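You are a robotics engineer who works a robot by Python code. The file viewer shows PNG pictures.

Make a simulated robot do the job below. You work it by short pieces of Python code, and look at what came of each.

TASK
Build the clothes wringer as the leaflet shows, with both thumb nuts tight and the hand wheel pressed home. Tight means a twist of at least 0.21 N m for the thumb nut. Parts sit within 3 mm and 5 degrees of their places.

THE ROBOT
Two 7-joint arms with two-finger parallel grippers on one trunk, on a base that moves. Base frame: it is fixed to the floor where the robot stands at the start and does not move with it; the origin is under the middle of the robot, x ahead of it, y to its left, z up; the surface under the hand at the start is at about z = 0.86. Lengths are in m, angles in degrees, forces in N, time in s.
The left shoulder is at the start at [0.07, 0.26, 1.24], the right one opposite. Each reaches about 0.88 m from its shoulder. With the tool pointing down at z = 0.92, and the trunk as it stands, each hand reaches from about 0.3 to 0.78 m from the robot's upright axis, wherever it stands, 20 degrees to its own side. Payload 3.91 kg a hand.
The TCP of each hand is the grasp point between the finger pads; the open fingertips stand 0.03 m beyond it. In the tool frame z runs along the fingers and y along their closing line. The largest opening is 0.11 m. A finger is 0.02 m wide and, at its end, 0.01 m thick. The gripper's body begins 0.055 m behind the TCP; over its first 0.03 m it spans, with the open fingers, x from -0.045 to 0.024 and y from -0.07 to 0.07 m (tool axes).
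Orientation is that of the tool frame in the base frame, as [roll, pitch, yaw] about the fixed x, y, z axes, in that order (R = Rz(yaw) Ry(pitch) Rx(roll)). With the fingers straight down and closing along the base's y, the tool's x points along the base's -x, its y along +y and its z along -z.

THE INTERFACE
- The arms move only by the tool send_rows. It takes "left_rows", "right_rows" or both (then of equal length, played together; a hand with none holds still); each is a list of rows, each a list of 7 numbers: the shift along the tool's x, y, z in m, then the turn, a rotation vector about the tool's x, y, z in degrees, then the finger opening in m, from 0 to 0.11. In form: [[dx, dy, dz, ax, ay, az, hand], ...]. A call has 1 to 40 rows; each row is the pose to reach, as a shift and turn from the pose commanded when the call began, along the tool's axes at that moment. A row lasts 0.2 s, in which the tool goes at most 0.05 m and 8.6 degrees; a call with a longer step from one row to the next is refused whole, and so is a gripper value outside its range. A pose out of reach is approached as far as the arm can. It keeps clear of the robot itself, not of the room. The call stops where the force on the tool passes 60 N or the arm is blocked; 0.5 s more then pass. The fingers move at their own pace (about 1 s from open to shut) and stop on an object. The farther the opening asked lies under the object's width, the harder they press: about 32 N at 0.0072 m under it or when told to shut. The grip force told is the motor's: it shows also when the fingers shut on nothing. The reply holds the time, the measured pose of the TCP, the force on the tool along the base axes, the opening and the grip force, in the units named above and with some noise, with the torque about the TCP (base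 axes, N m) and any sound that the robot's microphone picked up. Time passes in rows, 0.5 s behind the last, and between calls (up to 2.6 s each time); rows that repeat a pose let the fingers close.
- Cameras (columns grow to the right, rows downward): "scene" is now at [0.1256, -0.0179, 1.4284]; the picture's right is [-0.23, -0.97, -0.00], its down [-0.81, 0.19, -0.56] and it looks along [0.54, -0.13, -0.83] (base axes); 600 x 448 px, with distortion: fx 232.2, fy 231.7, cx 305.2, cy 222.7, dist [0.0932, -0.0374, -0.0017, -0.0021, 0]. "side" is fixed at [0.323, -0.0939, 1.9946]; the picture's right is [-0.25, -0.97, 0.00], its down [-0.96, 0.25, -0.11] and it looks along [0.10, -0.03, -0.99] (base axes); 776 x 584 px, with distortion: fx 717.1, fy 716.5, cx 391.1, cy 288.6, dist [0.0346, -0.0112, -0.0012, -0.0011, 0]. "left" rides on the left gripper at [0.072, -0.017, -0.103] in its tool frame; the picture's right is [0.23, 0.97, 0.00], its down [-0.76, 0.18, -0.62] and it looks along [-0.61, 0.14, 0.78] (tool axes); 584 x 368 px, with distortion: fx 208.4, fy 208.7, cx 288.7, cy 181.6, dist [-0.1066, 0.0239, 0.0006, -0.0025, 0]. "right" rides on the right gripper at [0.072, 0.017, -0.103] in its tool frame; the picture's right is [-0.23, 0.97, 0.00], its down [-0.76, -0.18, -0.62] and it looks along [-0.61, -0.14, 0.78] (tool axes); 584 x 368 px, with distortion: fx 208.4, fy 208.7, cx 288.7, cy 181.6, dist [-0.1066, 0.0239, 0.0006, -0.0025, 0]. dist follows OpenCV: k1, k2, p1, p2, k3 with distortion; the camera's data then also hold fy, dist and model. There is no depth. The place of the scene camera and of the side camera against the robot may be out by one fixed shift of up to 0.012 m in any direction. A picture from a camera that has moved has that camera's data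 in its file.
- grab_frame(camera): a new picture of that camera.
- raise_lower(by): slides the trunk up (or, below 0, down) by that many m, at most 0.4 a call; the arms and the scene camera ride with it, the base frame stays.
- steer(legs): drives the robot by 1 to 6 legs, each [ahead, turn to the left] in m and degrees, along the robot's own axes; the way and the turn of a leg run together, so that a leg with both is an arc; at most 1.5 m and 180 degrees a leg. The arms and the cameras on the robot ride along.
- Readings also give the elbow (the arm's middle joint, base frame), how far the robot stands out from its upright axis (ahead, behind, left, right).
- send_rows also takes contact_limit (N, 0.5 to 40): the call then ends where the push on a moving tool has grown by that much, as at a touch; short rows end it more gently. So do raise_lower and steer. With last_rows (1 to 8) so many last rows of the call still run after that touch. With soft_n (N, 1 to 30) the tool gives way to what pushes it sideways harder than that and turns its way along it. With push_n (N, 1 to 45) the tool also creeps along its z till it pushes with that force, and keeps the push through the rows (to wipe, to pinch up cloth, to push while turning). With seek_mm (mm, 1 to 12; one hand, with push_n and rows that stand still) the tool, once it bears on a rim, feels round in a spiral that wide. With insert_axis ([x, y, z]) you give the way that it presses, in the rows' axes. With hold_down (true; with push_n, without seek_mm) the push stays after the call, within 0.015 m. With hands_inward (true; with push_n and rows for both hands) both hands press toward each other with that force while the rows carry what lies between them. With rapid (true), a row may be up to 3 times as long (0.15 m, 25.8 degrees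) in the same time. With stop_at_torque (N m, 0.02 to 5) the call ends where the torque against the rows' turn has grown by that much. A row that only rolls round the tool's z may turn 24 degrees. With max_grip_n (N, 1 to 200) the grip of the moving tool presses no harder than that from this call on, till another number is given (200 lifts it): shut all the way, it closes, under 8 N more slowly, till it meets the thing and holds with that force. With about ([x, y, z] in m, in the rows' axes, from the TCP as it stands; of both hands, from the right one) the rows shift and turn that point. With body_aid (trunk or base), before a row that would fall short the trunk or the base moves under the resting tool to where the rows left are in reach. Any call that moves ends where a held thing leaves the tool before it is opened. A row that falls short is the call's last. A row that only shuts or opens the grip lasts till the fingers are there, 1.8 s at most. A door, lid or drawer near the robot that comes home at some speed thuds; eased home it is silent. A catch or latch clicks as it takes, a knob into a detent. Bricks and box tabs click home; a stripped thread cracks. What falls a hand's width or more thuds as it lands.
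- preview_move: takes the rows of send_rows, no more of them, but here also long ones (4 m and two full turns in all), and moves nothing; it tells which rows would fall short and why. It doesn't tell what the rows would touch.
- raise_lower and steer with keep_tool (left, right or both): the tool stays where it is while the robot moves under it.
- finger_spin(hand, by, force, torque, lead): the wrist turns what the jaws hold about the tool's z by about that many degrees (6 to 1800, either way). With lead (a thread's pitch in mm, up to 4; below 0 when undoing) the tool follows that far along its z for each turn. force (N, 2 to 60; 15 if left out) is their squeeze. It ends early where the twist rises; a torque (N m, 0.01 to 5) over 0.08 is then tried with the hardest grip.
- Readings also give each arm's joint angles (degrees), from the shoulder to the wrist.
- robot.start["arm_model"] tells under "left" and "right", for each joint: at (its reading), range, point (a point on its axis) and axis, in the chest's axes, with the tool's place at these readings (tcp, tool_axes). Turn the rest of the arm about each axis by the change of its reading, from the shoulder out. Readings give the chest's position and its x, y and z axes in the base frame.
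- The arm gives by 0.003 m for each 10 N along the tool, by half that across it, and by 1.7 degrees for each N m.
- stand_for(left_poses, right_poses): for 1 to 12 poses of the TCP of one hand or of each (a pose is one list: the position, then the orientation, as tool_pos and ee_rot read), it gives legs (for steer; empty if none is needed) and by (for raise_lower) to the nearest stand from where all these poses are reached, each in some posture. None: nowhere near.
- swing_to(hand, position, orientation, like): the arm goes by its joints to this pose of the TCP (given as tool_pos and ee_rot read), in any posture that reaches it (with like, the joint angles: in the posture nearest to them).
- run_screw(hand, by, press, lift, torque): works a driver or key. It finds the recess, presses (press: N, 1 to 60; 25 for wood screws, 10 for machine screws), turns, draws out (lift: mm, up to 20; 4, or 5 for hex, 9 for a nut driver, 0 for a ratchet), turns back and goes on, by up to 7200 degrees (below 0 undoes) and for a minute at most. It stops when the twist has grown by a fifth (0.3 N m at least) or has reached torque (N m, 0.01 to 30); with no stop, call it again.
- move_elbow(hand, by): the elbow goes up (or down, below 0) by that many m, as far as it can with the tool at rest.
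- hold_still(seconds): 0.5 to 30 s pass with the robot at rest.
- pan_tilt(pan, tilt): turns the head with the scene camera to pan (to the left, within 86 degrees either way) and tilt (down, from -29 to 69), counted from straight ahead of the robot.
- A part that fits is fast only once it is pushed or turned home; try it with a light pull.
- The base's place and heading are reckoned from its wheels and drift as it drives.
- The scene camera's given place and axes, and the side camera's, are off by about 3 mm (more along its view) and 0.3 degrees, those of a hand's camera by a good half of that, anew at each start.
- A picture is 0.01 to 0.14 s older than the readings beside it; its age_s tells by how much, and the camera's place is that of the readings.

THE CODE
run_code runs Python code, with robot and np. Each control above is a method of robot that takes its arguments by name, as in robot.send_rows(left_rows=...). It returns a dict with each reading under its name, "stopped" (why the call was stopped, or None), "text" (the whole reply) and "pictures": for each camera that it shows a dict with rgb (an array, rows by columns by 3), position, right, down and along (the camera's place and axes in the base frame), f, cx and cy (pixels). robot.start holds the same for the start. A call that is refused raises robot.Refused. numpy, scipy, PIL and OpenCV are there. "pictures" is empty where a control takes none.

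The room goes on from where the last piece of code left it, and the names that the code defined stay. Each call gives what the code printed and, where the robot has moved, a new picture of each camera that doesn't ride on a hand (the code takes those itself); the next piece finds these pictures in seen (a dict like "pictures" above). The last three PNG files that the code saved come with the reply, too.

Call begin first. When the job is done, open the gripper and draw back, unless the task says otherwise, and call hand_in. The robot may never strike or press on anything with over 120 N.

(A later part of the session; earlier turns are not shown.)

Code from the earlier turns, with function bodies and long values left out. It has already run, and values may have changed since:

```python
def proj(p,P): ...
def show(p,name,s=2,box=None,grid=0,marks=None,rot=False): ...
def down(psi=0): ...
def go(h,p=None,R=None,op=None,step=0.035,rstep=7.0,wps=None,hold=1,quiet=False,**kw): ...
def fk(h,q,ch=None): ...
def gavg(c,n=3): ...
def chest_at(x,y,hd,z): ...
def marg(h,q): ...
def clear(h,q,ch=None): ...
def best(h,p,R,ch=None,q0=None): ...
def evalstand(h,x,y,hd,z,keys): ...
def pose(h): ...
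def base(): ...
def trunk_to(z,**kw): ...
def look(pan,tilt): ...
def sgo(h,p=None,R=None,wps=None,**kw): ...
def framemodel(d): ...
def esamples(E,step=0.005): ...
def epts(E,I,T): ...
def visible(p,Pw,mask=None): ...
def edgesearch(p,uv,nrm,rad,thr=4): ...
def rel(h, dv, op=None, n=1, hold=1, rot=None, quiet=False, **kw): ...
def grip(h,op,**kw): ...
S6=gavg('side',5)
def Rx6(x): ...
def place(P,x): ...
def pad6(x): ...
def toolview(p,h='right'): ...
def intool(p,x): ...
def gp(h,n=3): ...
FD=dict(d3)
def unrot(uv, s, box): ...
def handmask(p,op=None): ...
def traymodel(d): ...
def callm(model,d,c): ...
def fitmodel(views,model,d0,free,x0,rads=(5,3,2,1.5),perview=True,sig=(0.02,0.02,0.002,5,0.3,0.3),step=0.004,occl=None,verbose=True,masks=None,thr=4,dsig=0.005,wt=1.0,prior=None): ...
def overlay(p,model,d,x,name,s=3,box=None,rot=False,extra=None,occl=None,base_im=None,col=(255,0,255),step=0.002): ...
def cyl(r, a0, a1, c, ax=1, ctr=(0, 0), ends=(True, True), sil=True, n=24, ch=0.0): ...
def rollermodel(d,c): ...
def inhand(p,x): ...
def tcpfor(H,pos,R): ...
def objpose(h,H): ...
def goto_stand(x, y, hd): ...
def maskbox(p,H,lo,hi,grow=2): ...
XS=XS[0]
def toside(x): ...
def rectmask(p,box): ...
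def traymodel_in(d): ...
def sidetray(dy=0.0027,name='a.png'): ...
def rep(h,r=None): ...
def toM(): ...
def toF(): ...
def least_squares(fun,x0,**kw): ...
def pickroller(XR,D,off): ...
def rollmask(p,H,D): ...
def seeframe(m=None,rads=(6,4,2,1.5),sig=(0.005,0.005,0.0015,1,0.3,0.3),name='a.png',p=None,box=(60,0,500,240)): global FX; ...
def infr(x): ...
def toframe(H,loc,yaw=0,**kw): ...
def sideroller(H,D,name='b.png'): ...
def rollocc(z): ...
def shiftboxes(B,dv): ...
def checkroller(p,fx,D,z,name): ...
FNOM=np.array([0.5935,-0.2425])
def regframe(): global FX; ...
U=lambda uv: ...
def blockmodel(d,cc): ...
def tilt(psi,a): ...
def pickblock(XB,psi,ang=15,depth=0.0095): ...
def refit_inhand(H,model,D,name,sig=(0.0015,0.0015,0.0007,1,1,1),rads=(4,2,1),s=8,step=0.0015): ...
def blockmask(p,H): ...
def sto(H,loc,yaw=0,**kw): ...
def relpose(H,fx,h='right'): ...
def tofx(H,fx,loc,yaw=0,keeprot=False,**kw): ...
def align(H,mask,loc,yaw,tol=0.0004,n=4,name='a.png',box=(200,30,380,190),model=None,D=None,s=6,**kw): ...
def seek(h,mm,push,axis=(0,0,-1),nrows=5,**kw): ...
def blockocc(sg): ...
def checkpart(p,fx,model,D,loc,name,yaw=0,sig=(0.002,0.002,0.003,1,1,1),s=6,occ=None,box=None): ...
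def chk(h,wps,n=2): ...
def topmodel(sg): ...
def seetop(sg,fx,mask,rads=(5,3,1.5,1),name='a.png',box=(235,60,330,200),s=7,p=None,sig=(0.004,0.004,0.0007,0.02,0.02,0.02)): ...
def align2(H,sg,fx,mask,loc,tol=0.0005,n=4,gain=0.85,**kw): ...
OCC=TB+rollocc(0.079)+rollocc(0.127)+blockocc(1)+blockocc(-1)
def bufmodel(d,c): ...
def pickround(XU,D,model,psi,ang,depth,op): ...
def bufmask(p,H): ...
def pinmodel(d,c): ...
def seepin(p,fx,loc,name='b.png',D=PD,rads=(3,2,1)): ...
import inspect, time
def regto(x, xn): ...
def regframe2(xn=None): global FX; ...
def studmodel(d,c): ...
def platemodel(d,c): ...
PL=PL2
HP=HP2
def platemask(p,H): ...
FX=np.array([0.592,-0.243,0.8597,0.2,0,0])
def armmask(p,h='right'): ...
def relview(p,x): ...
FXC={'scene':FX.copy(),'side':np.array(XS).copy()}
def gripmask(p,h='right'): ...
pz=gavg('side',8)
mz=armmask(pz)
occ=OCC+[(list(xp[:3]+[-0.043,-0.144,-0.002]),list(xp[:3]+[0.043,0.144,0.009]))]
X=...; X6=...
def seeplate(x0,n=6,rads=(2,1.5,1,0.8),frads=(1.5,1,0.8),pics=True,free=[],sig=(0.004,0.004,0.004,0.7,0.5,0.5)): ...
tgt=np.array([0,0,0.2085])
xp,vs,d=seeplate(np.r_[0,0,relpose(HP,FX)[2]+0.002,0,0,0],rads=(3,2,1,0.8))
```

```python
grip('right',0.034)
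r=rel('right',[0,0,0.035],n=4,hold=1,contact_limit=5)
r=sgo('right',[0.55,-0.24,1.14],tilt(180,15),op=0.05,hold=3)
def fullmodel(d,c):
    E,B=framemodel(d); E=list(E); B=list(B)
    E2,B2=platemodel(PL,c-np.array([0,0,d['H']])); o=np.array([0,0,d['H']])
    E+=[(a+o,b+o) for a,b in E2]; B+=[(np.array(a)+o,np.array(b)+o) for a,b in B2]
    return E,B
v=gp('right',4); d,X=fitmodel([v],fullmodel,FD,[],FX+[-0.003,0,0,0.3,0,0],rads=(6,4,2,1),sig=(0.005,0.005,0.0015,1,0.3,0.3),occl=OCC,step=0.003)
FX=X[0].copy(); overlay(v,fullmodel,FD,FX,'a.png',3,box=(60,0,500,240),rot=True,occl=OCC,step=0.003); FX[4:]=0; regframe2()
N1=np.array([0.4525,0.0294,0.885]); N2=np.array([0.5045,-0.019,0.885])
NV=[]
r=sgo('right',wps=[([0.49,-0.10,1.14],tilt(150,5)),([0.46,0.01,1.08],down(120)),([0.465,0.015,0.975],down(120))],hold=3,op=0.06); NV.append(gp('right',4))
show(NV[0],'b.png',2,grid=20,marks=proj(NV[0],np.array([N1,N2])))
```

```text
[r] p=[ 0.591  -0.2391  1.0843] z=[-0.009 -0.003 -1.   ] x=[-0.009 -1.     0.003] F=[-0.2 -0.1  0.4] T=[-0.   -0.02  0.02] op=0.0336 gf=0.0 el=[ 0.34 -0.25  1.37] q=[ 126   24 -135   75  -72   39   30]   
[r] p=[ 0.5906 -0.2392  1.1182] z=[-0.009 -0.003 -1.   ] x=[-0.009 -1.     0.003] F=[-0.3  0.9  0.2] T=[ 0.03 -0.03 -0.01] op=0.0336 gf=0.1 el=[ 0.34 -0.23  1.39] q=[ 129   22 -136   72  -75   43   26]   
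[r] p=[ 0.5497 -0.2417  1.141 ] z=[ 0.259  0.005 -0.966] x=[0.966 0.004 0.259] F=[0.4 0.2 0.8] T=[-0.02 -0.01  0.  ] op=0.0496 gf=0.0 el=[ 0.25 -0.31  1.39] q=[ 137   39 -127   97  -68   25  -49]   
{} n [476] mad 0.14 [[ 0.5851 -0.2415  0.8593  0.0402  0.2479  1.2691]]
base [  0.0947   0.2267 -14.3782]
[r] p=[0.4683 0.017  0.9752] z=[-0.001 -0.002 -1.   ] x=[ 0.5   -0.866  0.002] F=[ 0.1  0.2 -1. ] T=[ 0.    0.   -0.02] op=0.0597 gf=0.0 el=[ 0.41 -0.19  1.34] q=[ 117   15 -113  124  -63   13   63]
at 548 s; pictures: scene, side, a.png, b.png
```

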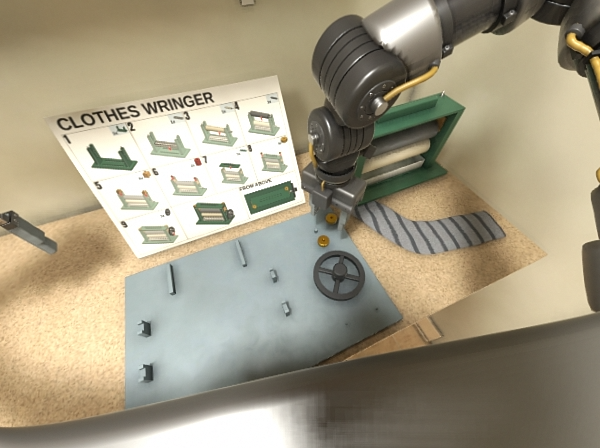

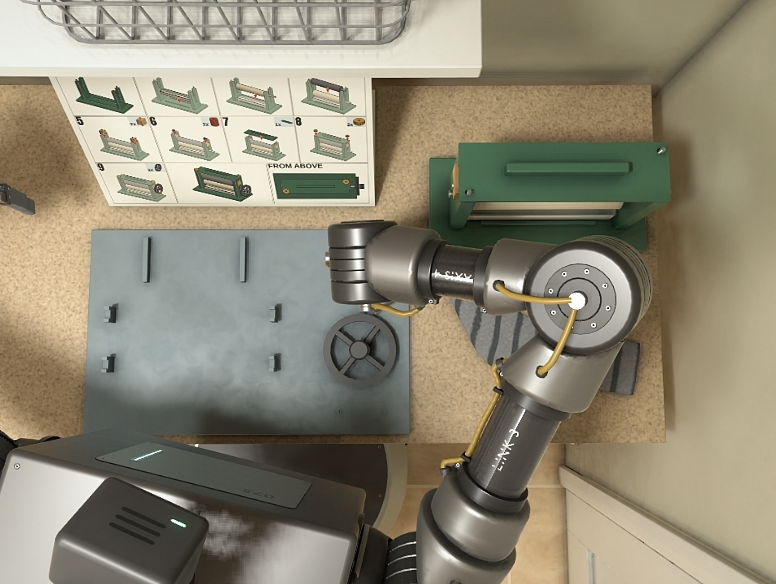

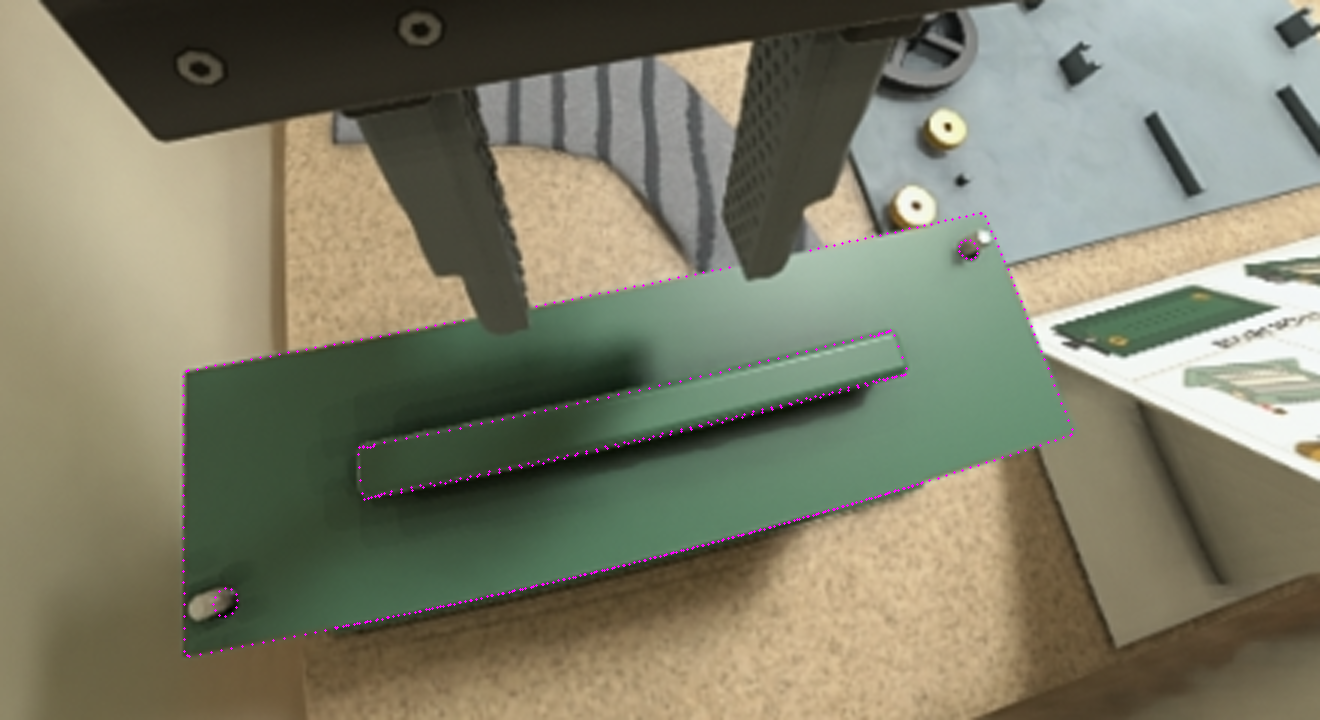

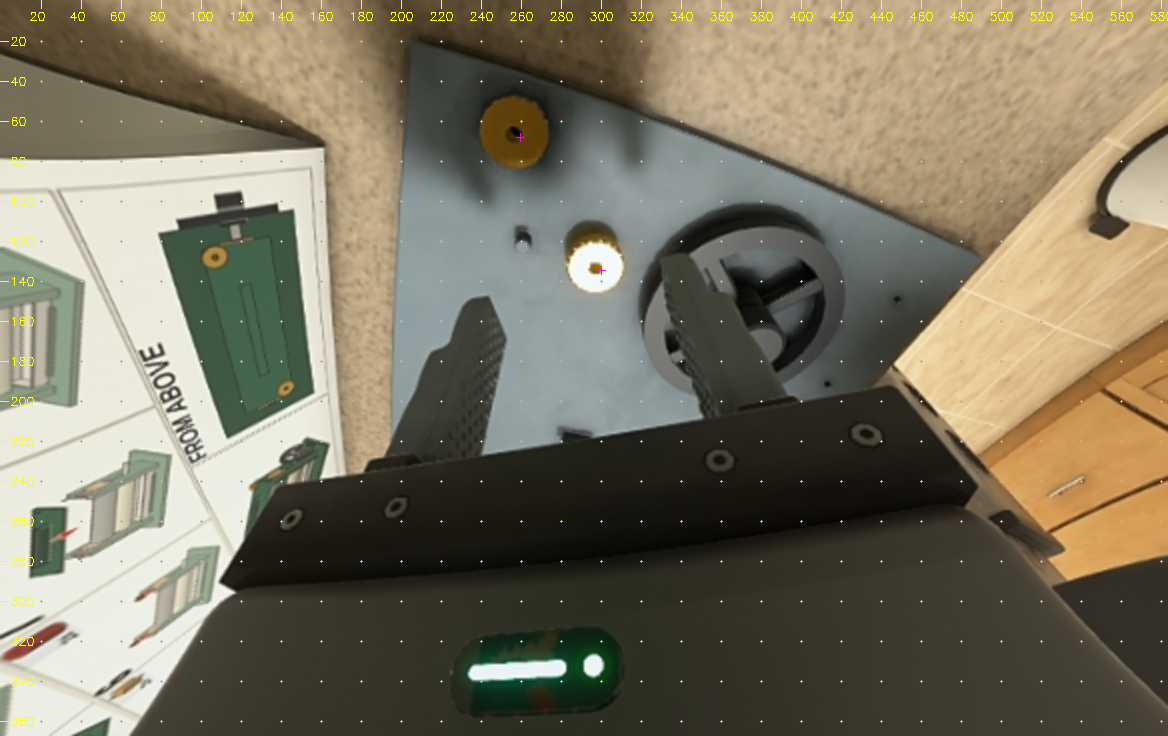

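```python
regto([0.5977,-0.2433,0],[FNOM[0],FNOM[1],0]); FX=np.r_[FNOM,0.8597,0,0,0]
NV=[gp('right',4)]
for pos,R in [([0.44,-0.035,0.945],down(90)),([0.43,-0.075,0.945],down(80)),([0.4525,0.0294,0.945],down(100))]:
    r=sgo('right',pos,R,hold=3,op=0.10,contact_limit=5); NV.append(gp('right',4))
for i,n in zip((1,2,3),'abc'):
    c=proj(NV[i],N1)[0]; show(NV[i],n+'.png',8,box=(c[0]-70,c[1]-50,c[0]+50,c[1]+40),rot=True)
```

```text
[r] p=[ 0.438  -0.0353  0.9428] z=[-0.    -0.002 -1.   ] x=[-0.003 -1.     0.002] F=[ 0.1 -0.6 -0.3] T=[ 0.   -0.01  0.01] op=0.0999 gf=0.1 el=[ 0.39 -0.24  1.31] q=[ 113   23 -117  130  -63    6   89]   
[r] p=[ 0.43   -0.0734  0.9452] z=[ 0.001  0.003 -1.   ] x=[-0.177 -0.984 -0.003] F=[ 0.2 -0.3  0. ] T=[ 0.02 -0.    0.02] op=0.0999 gf=0.1 el=[ 0.36 -0.28  1.31] q=[ 114   30 -118  132  -64    6   94]   
[r] p=[0.4525 0.0264 0.9445] z=[-0.003 -0.001 -1.   ] x=[ 0.176 -0.984  0.   ] F=[ 0.   0.2 -0.3] T=[ 0.02  0.01 -0.05] op=0.0999 gf=0.1 el=[ 0.42 -0.19  1.31] q=[ 112   13 -113  125  -63    8   85]
at 559 s; pictures: scene, side, a.png, b.png, c.png
```

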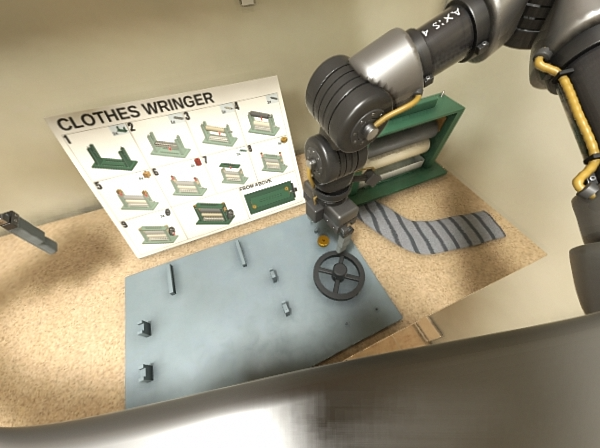

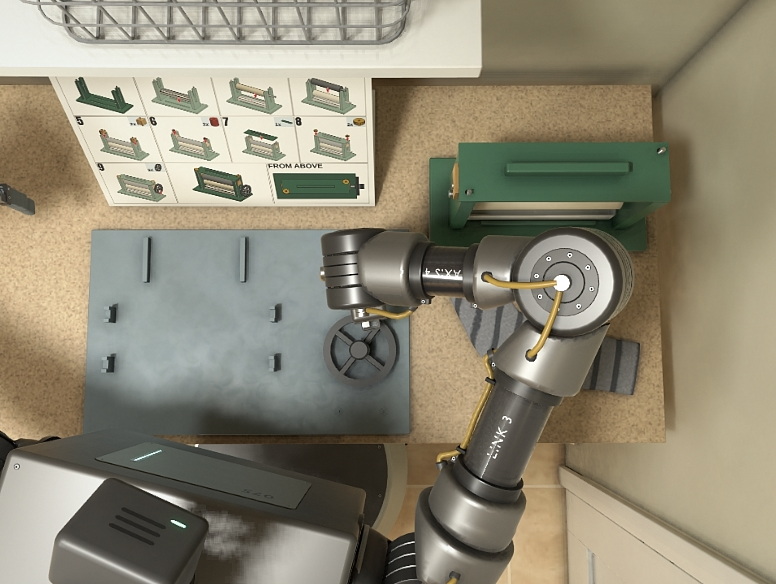

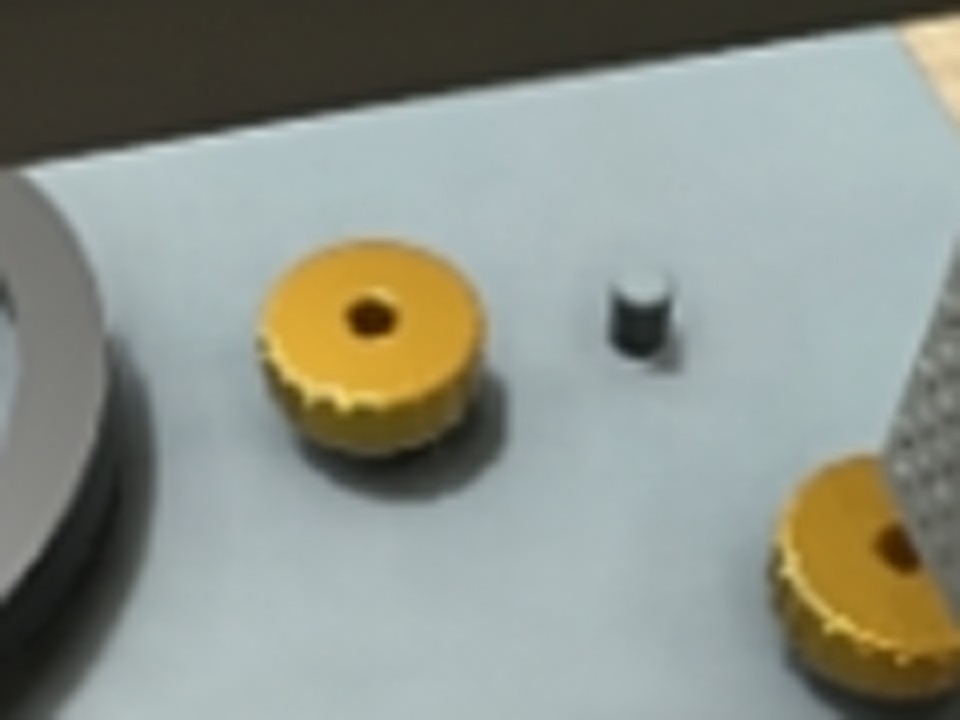

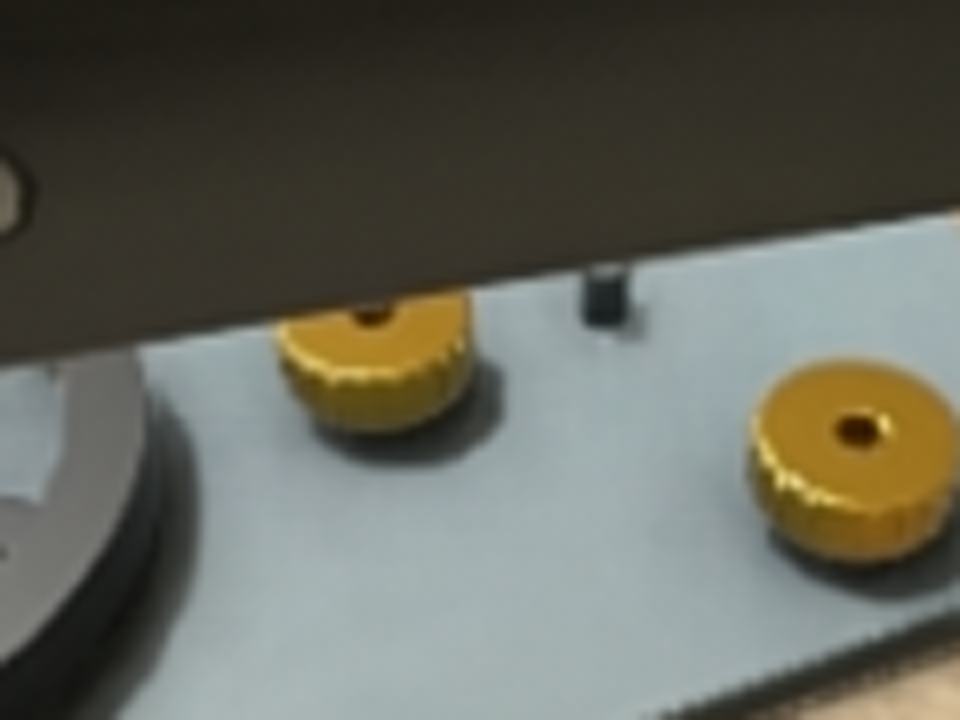

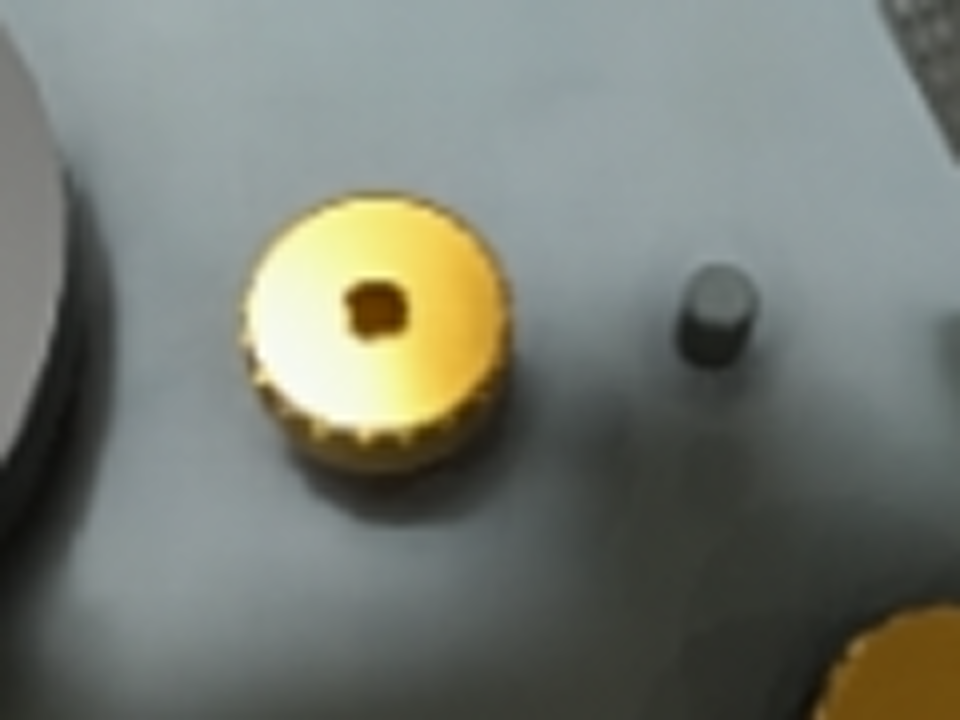

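```python
def nutmodel(d,c):
    E=cyl(d['r'],-d['h'],-d['ch'],c,ax=2,n=24)+cyl(d['ri'],-0.001,0,c,ax=2,ends=(False,True),sil=False,n=12)
    return E,[]
ND=dict(r=0.014,h=0.012,ri=0.003,ch=0.0008)
ND,XN=fitmodel(NV,nutmodel,ND,['r','h','ri'],np.r_[N1,0,0,0],rads=(3,2,1.5,1),sig=(0.003,0.003,0.001,.01,.01,.01),step=0.001)
d,XN2=fitmodel(NV,nutmodel,ND,[],np.r_[N2,0,0,0],rads=(3,2,1.5,1),sig=(0.003,0.003,0.001,.01,.01,.01),step=0.001)
overlay(NV[1],nutmodel,ND,XN[1],'a.png',10,rot=True,step=0.0015); overlay(NV[3],nutmodel,ND,XN[3],'b.png',10,rot=True,step=0.0015)
SL=np.array([-0.0284,0.1296]); 
for z in (1.18,1.22):
    ks={}
    for nm,sg in (('L',1),('R',-1)):
        for psi in (120,180,240):
            ks[nm+str(psi)]=(np.r_[FNOM+sg*SL,0.8597+0.2045+0.005+0.03],down(psi))
    evalstand('right',*base(),z,ks)
print(robot.start['arm_model']['right'])
```

```text
{'r': 13.6, 'h': 11.1, 'ri': 3.2} n [113, 124, 65, 119] mad 0.18 
[[ 0.4514  0.0304  0.8851 -0.      0.      0.    ]
 [ 0.45    0.0289  0.8855 -0.      0.0001 -0.    ]
 [ 0.45    0.0306  0.885  -0.      0.     -0.    ]
 [ 0.4504  0.0299  0.8844  0.     -0.0001  0.    ]]
{} n [93, 74, 128, 81] mad 0.26 
[[ 0.5031 -0.0183  0.8858  0.     -0.      0.    ]
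 [ 0.5018 -0.0192  0.885  -0.      0.     -0.    ]
 [ 0.502  -0.0182  0.8856 -0.      0.0001 -0.    ]
 [ 0.5028 -0.0197  0.8855 -0.      0.     -0.    ]]
stand right 0.09053707457499163 0.22745964686389825 -14.378202577572447 1.18
   L120 [ 131.   21. -126.   96.  -68.   36.   25.] m 16 el [ 0.34 -0.22  1.41] wall 0.193 0.173 shelf 0.02 0.012
   L180 [ 132.   20. -128.   96.  -65.   37.  -34.] m 19 el [ 0.34 -0.22  1.41] wall 0.198 0.173 shelf 0.021 0.012
   L240 [ 132.   20. -128.   96.  -66.   37.  -94.] m 18 el [ 0.34 -0.22  1.41] wall 0.197 0.173 shelf 0.021 0.012
   R120 none
   R180 none
   R240 none
stand right 0.09053707457499163 0.22745964686389825 -14.378202577572447 1.22
   L120 [ 127.   22. -126.   98.  -65.   31.   28.] m 19 el [ 0.35 -0.23  1.42] wall 0.184 0.161 shelf 0.015 0.007
   L180 [ 126.   22. -124.   98.  -67.   30.  -33.] m 17 el [ 0.36 -0.23  1.42] wall 0.18 0.161 shelf 0.014 0.007
   L240 [ 128.   21. -127.   98.  -63.   32.  -92.] m 20 el [ 0.35 -0.23  1.43] wall 0.187 0.161 shelf 0.015 0.007
   R120 none
   R180 none
   R240 none
{'at': [-22.41, 144.49, 16.27, 122.44, -46.73, 31.31, 154.52], 'range': [[-66.0, 170.0], [-23.0, 147.0], [-147.0, 147.0], [2.0, 144.0], [-84.0, 84.0], [-115.0, 115.0], [-172.0, 172.0]], 'point': [[0.0698, -0.1876, 0.0001], [0.0698, -0.26, 0.0001], [0.1051, -0.3259, 0.0856], [0.2167, -0.4726, 0.2783], [0.388, -0.3671, 0.1585], [0.4243, -0.3844, 0.0923], [0.4243, -0.3844, 0.0373]], 'axis': [[0.0, -1.0, 0.0001], [-0.9245, 0.0001, 0.3811], [0.3103, -0.5807, 0.7527], [-0.0466, 0.7815, 0.6221], [0.7711, -0.3677, 0.5197], [0.4304, 0.9026, 0.0001], [0.0001, 0.0, -1.0]], 'slides': [False, False, False, False, False, False, False], 'tcp': [0.4243, -0.3844, -0.0977], 'tool_axes': [[-1.0, 0.0002, -0.0001], [0.0002, 1.0, 0.0], [0.0001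, 0.0, -1.0]]}
at 559 s; pictures: a.png, b.png
```

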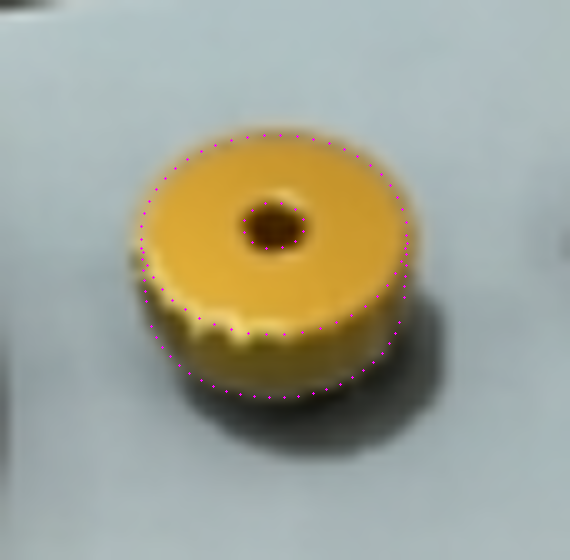

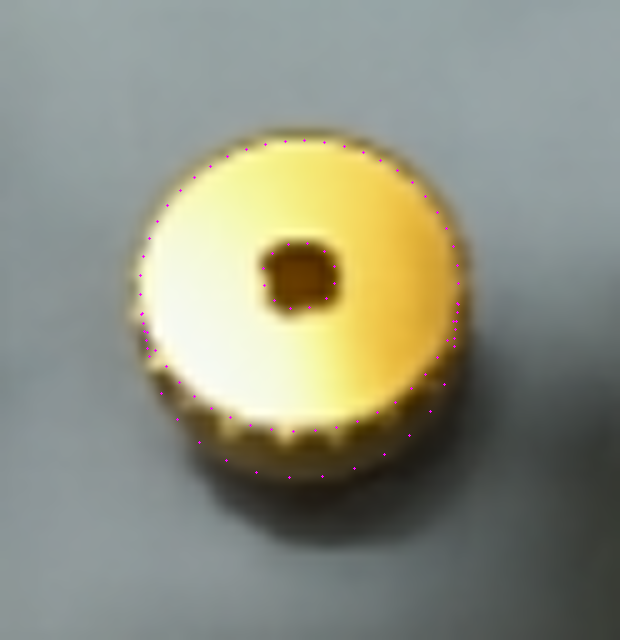

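```python
import itertools
PRs=np.r_[FNOM-SL,1.099]; PLs=np.r_[FNOM+SL,1.099]
def score(h,st,p,R,q0=None):
    ch=chest_at(*st); b,sm=best(h,p,R,ch,q0)
    if b is None: return None
    c=clear(h,b,ch); w=[clear(h,q,ch) for q in sm]
    return b,round(marg(h,b)),np.round(fk(h,b,ch)[2][3],2),round(min(fk(h,q,ch)[2][3][1] for q in sm)-0.075+0.488,3),min(c['shelf'],c['basket']),min(min(v['shelf'],v['basket']) for v in w)
t0=time.time()
for x,y,hd,z in itertools.product((0.09,0.13),(0.23,0.18),(-14,-26,-38),(1.18,1.26)):
    s=score('right',(x,y,hd,z),PRs,down(210))
    print((x,y,hd,z),None if s is None else (np.round(s[0]),)+s[1:])
print(time.time()-t0)
```

```text
(0.09, 0.23, -14, 1.18) None
(0.09, 0.23, -14, 1.26) (array([ 109.,   21., -145.,   36.,  -76.,   49., -122.]), 2, array([ 0.4 , -0.24,  1.35]), np.float64(0.172), 0.158, 0.153)
(0.09, 0.23, -26, 1.18) None
(0.09, 0.23, -26, 1.26) None
(0.09, 0.23, -38, 1.18) None
(0.09, 0.23, -38, 1.26) None
(0.09, 0.18, -14, 1.18) (array([ 119.,   18., -145.,   43.,  -82.,   51., -119.]), 2, array([ 0.39, -0.27,  1.34]), np.float64(0.144), 0.175, 0.175)
(0.09, 0.18, -14, 1.26) (array([ 115.,   25., -141.,   56.,  -69.,   41., -105.]), 6, array([ 0.38, -0.3 ,  1.39]), np.float64(0.104), 0.184, 0.184)
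(0.09, 0.18, -26, 1.18) None
(0.09, 0.18, -26, 1.26) None
(0.09, 0.18, -38, 1.18) None
(0.09, 0.18, -38, 1.26) None
(0.13, 0.23, -14, 1.18) (array([ 122.,   26., -145.,   49.,  -81.,   47., -122.]), 2, array([ 0.4 , -0.26,  1.34]), np.float64(0.153), 0.169, 0.169)
(0.13, 0.23, -14, 1.26) (array([ 117.,   32., -140.,   59.,  -71.,   37., -111.]), 7, array([ 0.39, -0.29,  1.39]), np.float64(0.115), 0.184, 0.182)
(0.13, 0.23, -26, 1.18) None
(0.13, 0.23, -26, 1.26) None
(0.13, 0.23, -38, 1.18) None
(0.13, 0.23, -38, 1.26) None
(0.13, 0.18, -14, 1.18) (array([ 128.,   27., -145.,   66.,  -72.,   44., -104.]), 2, array([ 0.38, -0.31,  1.37]), np.float64(0.094), 0.182, 0.182)
(0.13, 0.18, -14, 1.26) (array([ 119.,   33., -135.,   70.,  -71.,   32., -101.]), 12, array([ 0.38, -0.34,  1.4 ]), np.float64(0.059), 0.192, 0.19)
(0.13, 0.18, -26, 1.18) None
(0.13, 0.18, -26, 1.26) (array([ 112.,    9., -142.,   49.,  -67.,   47., -107.]), 5, array([ 0.38, -0.28,  1.38]), np.float64(0.134), 0.178, 0.177)
(0.13, 0.18, -38, 1.18) None
(0.13, 0.18, -38, 1.26) None
1.2793328762054443
at 559 s; pictures: none, as the robot has not moved
```

```python
def fmt(s): return 'None' if s is None else 'q %s m %d el %s elwall %.3f shelf %.3f %.3f'%(np.round(s[0]).astype(int),s[1],s[2],s[3],s[4],s[5])
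for x,y,hd,z in itertools.product((0.09,0.12),(0.23,0.19),(-10,0,8),(1.18,1.25,1.32)):
    print((x,y,hd,z),'R',fmt(score('right',(x,y,hd,z),PRs,down(210))))
print()
for x,y,hd,z in itertools.product((0.03,0.06,0.09),(0.23,0.17),(-14,0),(1.12,1.18)):
    print((x,y,hd,z),'L',fmt(score('right',(x,y,hd,z),PLs,down(180))))
```

```text
(0.09, 0.23, -10, 1.18) R None
(0.09, 0.23, -10, 1.25) R q [ 116   30 -145   48  -73   43 -116] m 2 el [ 0.39 -0.27  1.37] elwall 0.148 shelf 0.170 0.170
(0.09, 0.23, -10, 1.32) R q [ 108   34 -136   50  -71   34 -114] m 11 el [ 0.39 -0.28  1.4 ] elwall 0.128 shelf 0.180 0.177
(0.09, 0.23, 0, 1.18) R None
(0.09, 0.23, 0, 1.25) R q [ 126   49 -145   63  -77   32 -113] m 2 el [ 0.39 -0.3   1.38] elwall 0.104 shelf 0.190 0.190
(0.09, 0.23, 0, 1.32) R q [ 115   54 -134   64  -75   23 -112] m 9 el [ 0.39 -0.32  1.4 ] elwall 0.087 shelf 0.199 0.194
(0.09, 0.23, 8, 1.18) R None
(0.09, 0.23, 8, 1.25) R None
(0.09, 0.23, 8, 1.32) R q [ 122   69 -133   70  -82   15 -114] m 2 el [ 0.39 -0.34  1.39] elwall 0.075 shelf 0.209 0.204
(0.09, 0.19, -10, 1.18) R q [ 123   27 -145   51  -80   46 -116] m 2 el [ 0.39 -0.28  1.35] elwall 0.130 shelf 0.179 0.179
(0.09, 0.19, -10, 1.25) R q [ 119   32 -140   60  -72   38 -107] m 7 el [ 0.38 -0.31  1.39] elwall 0.096 shelf 0.186 0.185
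(0.09, 0.19, -10, 1.32) R q [ 109   36 -130   60  -72   28 -107] m 12 el [ 0.38 -0.33  1.41] elwall 0.078 shelf 0.195 0.190
(0.09, 0.19, 0, 1.18) R None
(0.09, 0.19, 0, 1.25) R q [ 127   50 -140   72  -78   27 -105] m 6 el [ 0.38 -0.35  1.39] elwall 0.061 shelf 0.196 0.193
(0.09, 0.19, 0, 1.32) R q [ 117   54 -134   74  -74   21 -103] m 10 el [ 0.39 -0.36  1.41] elwall 0.045 shelf 0.203 0.198
(0.09, 0.19, 8, 1.18) R None
(0.09, 0.19, 8, 1.25) R None
(0.09, 0.19, 8, 1.32) R q [ 124   69 -133   79  -81   13 -105] m 3 el [ 0.39 -0.38  1.39] elwall 0.034 shelf 0.211 0.206
(0.12, 0.23, -10, 1.18) R q [ 125   32 -145   52  -82   44 -121] m 2 el [ 0.39 -0.27  1.35] elwall 0.143 shelf 0.175 0.175
(0.12, 0.23, -10, 1.25) R q [ 120   37 -140   61  -75   35 -112] m 7 el [ 0.39 -0.3   1.39] elwall 0.110 shelf 0.187 0.185
(0.12, 0.23, -10, 1.32) R q [ 110   41 -130   61  -74   25 -112] m 10 el [ 0.39 -0.32  1.4 ] elwall 0.092 shelf 0.197 0.190
(0.12, 0.23, 0, 1.18) R None
(0.12, 0.23, 0, 1.25) R q [ 131   54 -145   72  -78   27 -110] m 2 el [ 0.38 -0.33  1.39] elwall 0.082 shelf 0.195 0.195
(0.12, 0.23, 0, 1.32) R q [ 119   59 -133   73  -77   19 -109] m 7 el [ 0.39 -0.34  1.4 ] elwall 0.065 shelf 0.204 0.200
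(0.12, 0.23, 8, 1.18) R None
(0.12, 0.23, 8, 1.25) R None
(0.12, 0.23, 8, 1.32) R q [ 132   73 -141   79  -82   13 -111] m 2 el [ 0.39 -0.35  1.39] elwall 0.058 shelf 0.211 0.209
(0.12, 0.19, -10, 1.18) R q [ 129   32 -145   66  -76   42 -108] m 2 el [ 0.38 -0.31  1.37] elwall 0.097 shelf 0.183 0.183
(0.12, 0.19, -10, 1.25) R q [ 121   38 -135   69  -75   31 -104] m 9 el [ 0.38 -0.34  1.39] elwall 0.066 shelf 0.193 0.189
(0.12, 0.19, -10, 1.32) R q [ 112   41 -129   71  -72   23 -102] m 12 el [ 0.39 -0.36  1.41] elwall 0.049 shelf 0.200 0.195
(0.12, 0.19, 0, 1.18) R None
(0.12, 0.19, 0, 1.25) R q [ 131   55 -139   81  -80   24 -102] m 4 el [ 0.38 -0.37  1.38] elwall 0.041 shelf 0.200 0.198
(0.12, 0.19, 0, 1.32) R q [ 120   59 -133   82  -75   17 -100] m 9 el [ 0.39 -0.38  1.41] elwall 0.026 shelf 0.207 0.203
(0.12, 0.19, 8, 1.18) R None
(0.12, 0.19, 8, 1.25) R None
(0.12, 0.19, 8, 1.32) R q [ 132   73 -139   87  -82   12 -102] m 2 el [ 0.39 -0.39  1.39] elwall 0.019 shelf 0.213 0.211

(0.03, 0.23, -14, 1.12) L q [ 134    9 -138   73  -67   53  -48] m 9 el [ 0.3  -0.14  1.37] elwall 0.257 shelf 0.035 0.023
(0.03, 0.23, -14, 1.18) L q [ 127   13 -130   78  -69   41  -45] m 15 el [ 0.32 -0.18  1.39] elwall 0.223 shelf 0.023 0.013
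(0.03, 0.23, 0, 1.12) L q [ 143   29 -141   91  -70   44  -40] m 6 el [ 0.32 -0.19  1.38] elwall 0.202 shelf 0.028 0.020
(0.03, 0.23, 0, 1.18) L q [ 136   34 -135   96  -70   35  -36] m 12 el [ 0.34 -0.22  1.4 ] elwall 0.175 shelf 0.018 0.012
(0.03, 0.17, -14, 1.12) L q [ 134    5 -133   75  -67   52  -40] m 14 el [ 0.31 -0.18  1.37] elwall 0.223 shelf 0.037 0.025
(0.03, 0.17, -14, 1.18) L q [ 129    8 -130   81  -63   43  -34] m 17 el [ 0.33 -0.2   1.4 ] elwall 0.192 shelf 0.028 0.015
(0.03, 0.17, 0, 1.12) L q [ 142   24 -136   94  -68   45  -31] m 11 el [ 0.34 -0.23  1.38] elwall 0.169 shelf 0.031 0.023
(0.03, 0.17, 0, 1.18) L q [ 134   29 -130   98  -69   35  -27] m 15 el [ 0.36 -0.25  1.4 ] elwall 0.145 shelf 0.021 0.014
(0.06, 0.23, -14, 1.12) L q [ 136   14 -133   82  -68   48  -44] m 14 el [ 0.31 -0.17  1.38] elwall 0.225 shelf 0.031 0.021
(0.06, 0.23, -14, 1.18) L q [ 131   17 -131   88  -64   40  -38] m 16 el [ 0.33 -0.19  1.41] elwall 0.196 shelf 0.023 0.012
(0.06, 0.23, 0, 1.12) L q [ 146   33 -138   99  -72   42  -37] m 9 el [ 0.33 -0.22  1.38] elwall 0.182 shelf 0.026 0.021
(0.06, 0.23, 0, 1.18) L q [ 138   37 -133  104  -72   33  -32] m 12 el [ 0.36 -0.24  1.4 ] elwall 0.157 shelf 0.017 0.012
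(0.06, 0.17, -14, 1.12) L q [ 136   10 -128   84  -67   48  -35] m 17 el [ 0.32 -0.2   1.38] elwall 0.193 shelf 0.034 0.023
(0.06, 0.17, -14, 1.18) L q [ 130   12 -127   90  -64   39  -30] m 20 el [ 0.34 -0.22  1.41] elwall 0.166 shelf 0.025 0.014
(0.06, 0.17, 0, 1.12) L q [ 144   28 -133  101  -69   43  -27] m 14 el [ 0.35 -0.25  1.39] elwall 0.148 shelf 0.030 0.023
(0.06, 0.17, 0, 1.18) L q [ 136   32 -128  106  -69   33  -23] m 15 el [ 0.38 -0.27  1.41] elwall 0.127 shelf 0.020 0.014
(0.09, 0.23, -14, 1.12) L q [ 138   18 -130   91  -69   45  -39] m 15 el [ 0.32 -0.19  1.38] elwall 0.200 shelf 0.029 0.021
(0.09, 0.23, -14, 1.18) L q [ 133   21 -129   96  -65   37  -34] m 18 el [ 0.34 -0.21  1.41] elwall 0.174 shelf 0.021 0.012
(0.09, 0.23, 0, 1.12) L q [ 148   36 -136  106  -73   41  -33] m 11 el [ 0.35 -0.24  1.38] elwall 0.163 shelf 0.026 0.022
(0.09, 0.23, 0, 1.18) L q [ 140   41 -131  111  -73   31  -28] m 11 el [ 0.37 -0.26  1.4 ] elwall 0.140 shelf 0.016 0.013
(0.09, 0.17, -14, 1.12) L q [ 138   14 -124   92  -68   45  -31] m 16 el [ 0.34 -0.23  1.38] elwall 0.168 shelf 0.032 0.023
(0.09, 0.17, -14, 1.18) L q [ 132   16 -124   98  -64   37  -26] m 20 el [ 0.36 -0.24  1.41] elwall 0.144 shelf 0.023 0.014
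(0.09, 0.17, 0, 1.12) L q [ 146   31 -131  109  -70   41  -22] m 14 el [ 0.36 -0.27  1.39] elwall 0.130 shelf 0.030 0.025
(0.09, 0.17, 0, 1.18) L q [ 137   35 -126  113  -70   32  -18] m 14 el [ 0.39 -0.29  1.41] elwall 0.111 shelf 0.019 0.016
at 559 s; pictures: none, as the robot has not moved
```

```python
pl,Rl=pose('left'); print(pl)
r=sgo('left',pl+[-0.085,0.01,0],Rl)
def nutmodel(d,c):
    E=cyl(d['r'],-d['h'],-0.001,c,ax=2,n=24,ends=(True,False))+cyl(d['ri'],-0.001,0,c,ax=2,ends=(False,True),sil=False,n=16)
    t0=np.arctan2(c[1],c[0]); ts=np.linspace(t0+np.pi/2,t0+3*np.pi/2,13); P=np.c_[d['r1']*np.cos(ts),d['r1']*np.sin(ts),np.full(13,-0.0003)]
    return E+[(P[i],P[i+1]) for i in range(12)],[]
ND=dict(r=0.0148,r1=0.0145,h=0.012,ri=0.0032)
ND,XN=fitmodel(NV,nutmodel,ND,['r','r1','h','ri'],np.r_[0.4504,0.03,0.885,0,0,0],rads=(1.5,1,0.8),sig=(0.003,0.003,0.001,.01,.01,.01),step=0.001)
XN1=XN[3].copy()
r=go('right',XN1[:3]+[0,0,0.03+0.008],down(100),op=0.045,hold=3,contact_limit=5)
v=gp('right',4); d,X=fitmodel([v],nutmodel,ND,[],XN1,rads=(3,2,1),sig=(0.003,0.003,0.0007,.01,.01,.01),step=0.001); XN1=X[0].copy()
overlay(v,nutmodel,ND,XN1,'a.png',10,rot=True,step=0.0015)
r=go('right',XN1[:3]+[0,0,0.03-0.0135],down(100),hold=3,contact_limit=5)
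v=gp('right',4); d,X=fitmodel([v],nutmodel,ND,[],XN1,rads=(3,2,1),sig=(0.003,0.003,0.0007,.01,.01,.01),step=0.001); XN1=X[0].copy()
overlay(v,nutmodel,ND,XN1,'b.png',10,rot=True,step=0.0015); print(inhand(v,XN1)[0])
```

```text
[0.5519 0.5428 1.0389]
no ik
Traceback (most recent call last):
  File "code129", line 2, in <module>
    r=sgo('left',pl+[-0.085,0.01,0],Rl)
  File "code33", line 18, in sgo
    assert chk(h,w) and ok(h,wps=w),'unsafe'
           ^^^^^^^^^^^^^^^^^^^^^^^^
AssertionError: unsafe
at 559 s; pictures: none, as the robot has not moved
```

```python
def nutmodel(d,c):
    E=cyl(d['r'],-d['h'],-0.001,c,ax=2,n=24,ends=(True,False))+cyl(d['ri'],-0.001,0,c,ax=2,ends=(False,True),sil=False,n=16)
    t0=np.arctan2(c[1],c[0]); ts=np.linspace(t0+np.pi/2,t0+3*np.pi/2,13); P=np.c_[d['r1']*np.cos(ts),d['r1']*np.sin(ts),np.full(13,-0.0003)]
    return E+[(P[i],P[i+1]) for i in range(12)],[]
ND=dict(r=0.0148,r1=0.0145,h=0.012,ri=0.0032)
ND,XN=fitmodel(NV,nutmodel,ND,['r','r1','h','ri'],np.r_[0.4504,0.03,0.885,0,0,0],rads=(1.5,1,0.8),sig=(0.003,0.003,0.001,.01,.01,.01),step=0.001)
XN1=XN[3].copy()
r=go('right',XN1[:3]+[0,0,0.03+0.008],down(100),op=0.045,hold=3,contact_limit=5)
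v=gp('right',4); d,X=fitmodel([v],nutmodel,ND,[],XN1,rads=(3,2,1),sig=(0.003,0.003,0.0007,.01,.01,.01),step=0.001); XN1=X[0].copy()
overlay(v,nutmodel,ND,XN1,'a.png',10,rot=True,step=0.0015)
r=go('right',XN1[:3]+[0,0,0.03-0.0135],down(100),hold=3,contact_limit=5)
v=gp('right',4); d,X=fitmodel([v],nutmodel,ND,[],XN1,rads=(3,2,1),sig=(0.003,0.003,0.0007,.01,.01,.01),step=0.001); XN1=X[0].copy()
overlay(v,nutmodel,ND,XN1,'b.png',10,rot=True,step=0.0015); print(inhand(v,XN1)[0])
```

```text
{'r': 14.4, 'r1': 13.6, 'h': 9.5, 'ri': 3.1} n [70, 95, 22, 71] mad 0.13 
[[ 0.4513  0.0304  0.8848 -0.     -0.      0.    ]
 [ 0.4504  0.0289  0.8854 -0.      0.     -0.    ]
 [ 0.4491  0.0262  0.8845 -0.     -0.     -0.    ]
 [ 0.4506  0.0296  0.8847 -0.     -0.     -0.    ]]
[r] p=[0.4498 0.0298 0.9228] z=[ 0.002 -0.001 -1.   ] x=[ 0.176 -0.984  0.002] F=[-0.9 -0.3  0.3] T=[ 0.03 -0.05 -0.02] op=0.0445 gf=0.2 el=[ 0.42 -0.18  1.3 ] q=[ 110   12 -115  125  -62    4   86]   
{} n [79] mad 0.23 [[ 0.4503  0.0301  0.8847  0.      0.     -0.    ]]
[r] p=[0.4485 0.0311 0.9015] z=[ 0.002 -0.001 -1.   ] x=[ 0.176 -0.984  0.002] F=[-0.9 -0.4 -0.1] T=[ 0.   -0.02  0.01] op=0.0445 gf=0.0 el=[ 0.43 -0.18  1.28] q=[ 107   11 -116  124  -62    2   85]   
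{} n [87] mad 0.2 [[ 0.4489  0.0306  0.885   0.      0.     -0.    ]]
[ 0.0005 -0.0002  0.0165]
at 562 s; pictures: scene, side, a.png, b.png
```

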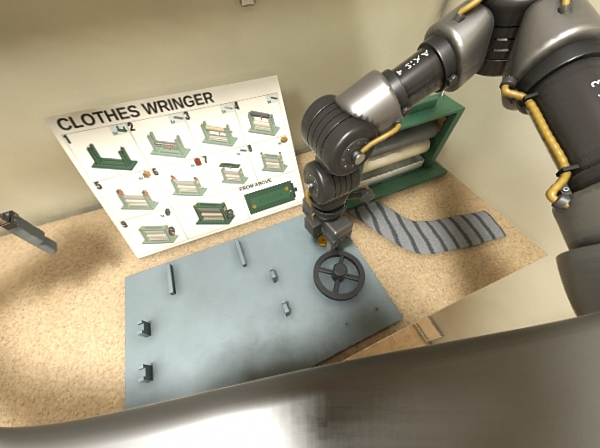

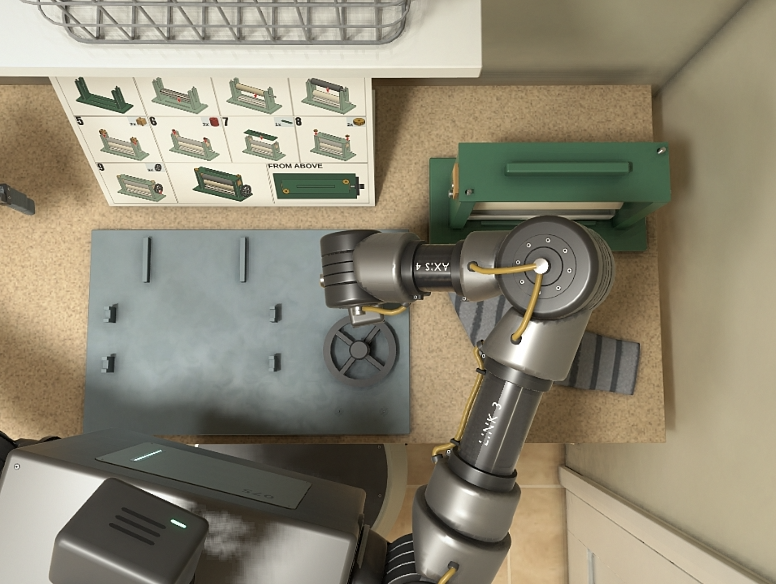

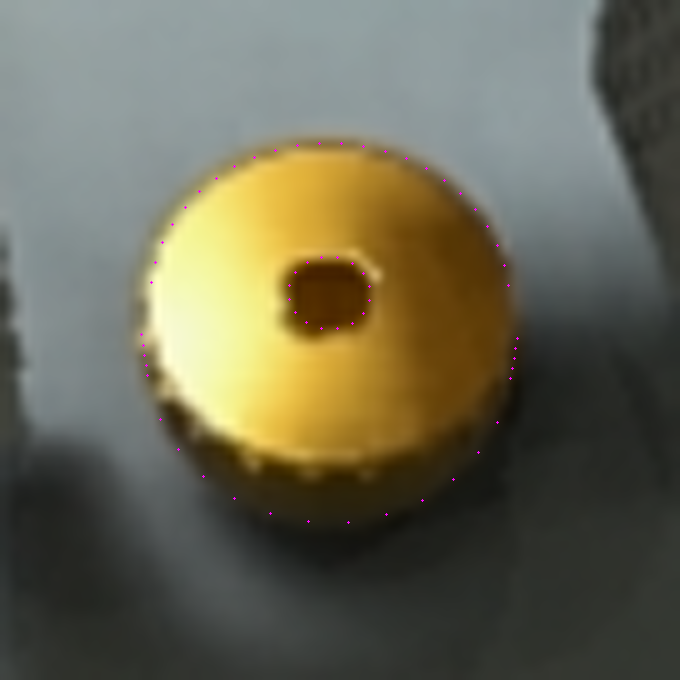

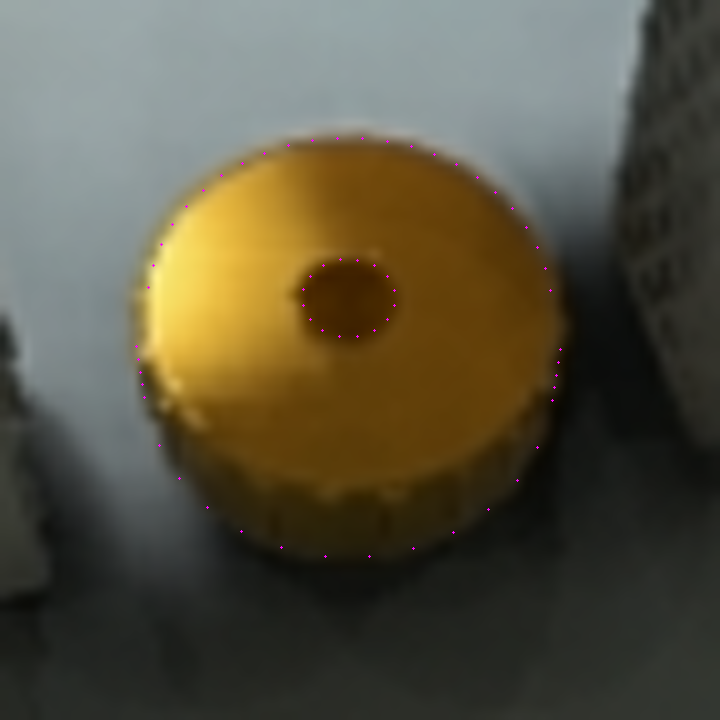

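```python
grip('right',0.0); v=gp('right',4)
d,X=fitmodel([v],nutmodel,ND,[],XN1*[1,1,1,0,0,0],rads=(2,1),sig=(0.003,0.003,0.0005,.01,.01,.01),step=0.001)
HN=inhand(v,np.r_[X[0][:3],100,0,0]); print(HN)
r=rel('right',[0,0,0.05],n=5,hold=2)
HN=refit_inhand(HN,nutmodel,ND,'a.png',sig=(0.0015,0.0015,0.0004,.01,1,1),rads=(2,1),s=10,step=0.001); print(HN)
r=sgo('right',wps=[([0.46,0.01,1.06],down(120)),([0.49,-0.10,1.115],down(160))])
r=trunk_to(1.13,keep_tool='both'); rep('right'); rep('left')
```

```text
[r] p=[0.4485 0.0307 0.9013] z=[ 0.    -0.002 -1.   ] x=[ 0.174 -0.985  0.002] F=[-0.2  0.7  0.5] T=[ 0.03 -0.01  0.02] op=0.0249 gf=31.9 el=[ 0.43 -0.17  1.28] q=[ 107   11 -116  124  -62    2   85]   
{} n [50] mad 0.19 [[ 0.4483  0.0307  0.8851  0.      0.     -0.    ]]
(array([-0.    ,  0.0002,  0.0162]), array([[-1.    , -0.0004,  0.0017],
       [-0.0004,  1.    , -0.    ],
       [-0.0017, -0.    , -1.    ]]))
[r] p=[0.451  0.0302 0.9512] z=[ 0.002 -0.001 -1.   ] x=[ 0.174 -0.985  0.002] F=[-0.3 -0.1 -0.8] T=[ 0.    0.   -0.01] op=0.0249 gf=31.6 el=[ 0.42 -0.18  1.32] q=[ 113   13 -112  126  -64    8   86]   
{} n [52] mad 0.19 [[  0.4508   0.0303   0.9351 100.0002  -0.1658  -0.2755]]
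in hand [-0.0002  0.0002  0.0161] change [-0.0001  0.0001  0.     -0.     -0.0658 -0.2755]
(array([-0.0002,  0.0002,  0.0161]), array([[-1.    , -0.0004,  0.0066],
       [-0.0004,  1.    ,  0.0012],
       [-0.0066,  0.0011, -1.    ]]))
[r] p=[ 0.4902 -0.0993  1.1158] z=[ 0.004  0.    -1.   ] x=[ 0.939 -0.345  0.003] F=[ 0.   0.3 -0.2] T=[-0.   -0.03  0.01] op=0.0249 gf=31.8 el=[ 0.3  -0.26  1.42] q=[ 135   28 -117  113  -71   34   -3]   
chest z 1.1318 None
[r] p=[ 0.4892 -0.1     1.1148] z=[ 0.002  0.001 -1.   ] x=[ 0.939 -0.345  0.002] F=[-0.2  0.8  0.7] T=[ 0.   -0.02 -0.02] op=0.0249 gf=31.6 el=[ 0.28 -0.24  1.39] q=[ 140   27 -118  108  -74   41   -8]   
[l] p=[0.5523 0.5427 1.0388] z=[-0.     0.003 -1.   ] x=[0.995 0.101 0.   ] F=[ 0.1 -0.7 -0.9] T=[0.   0.03 0.03] op=0.11 gf=0.1 el=[0.41 0.74 1.3 ] q=[ 152   60 -134  129  -84   29  -11]
at 570 s; pictures: scene, side, a.png
```

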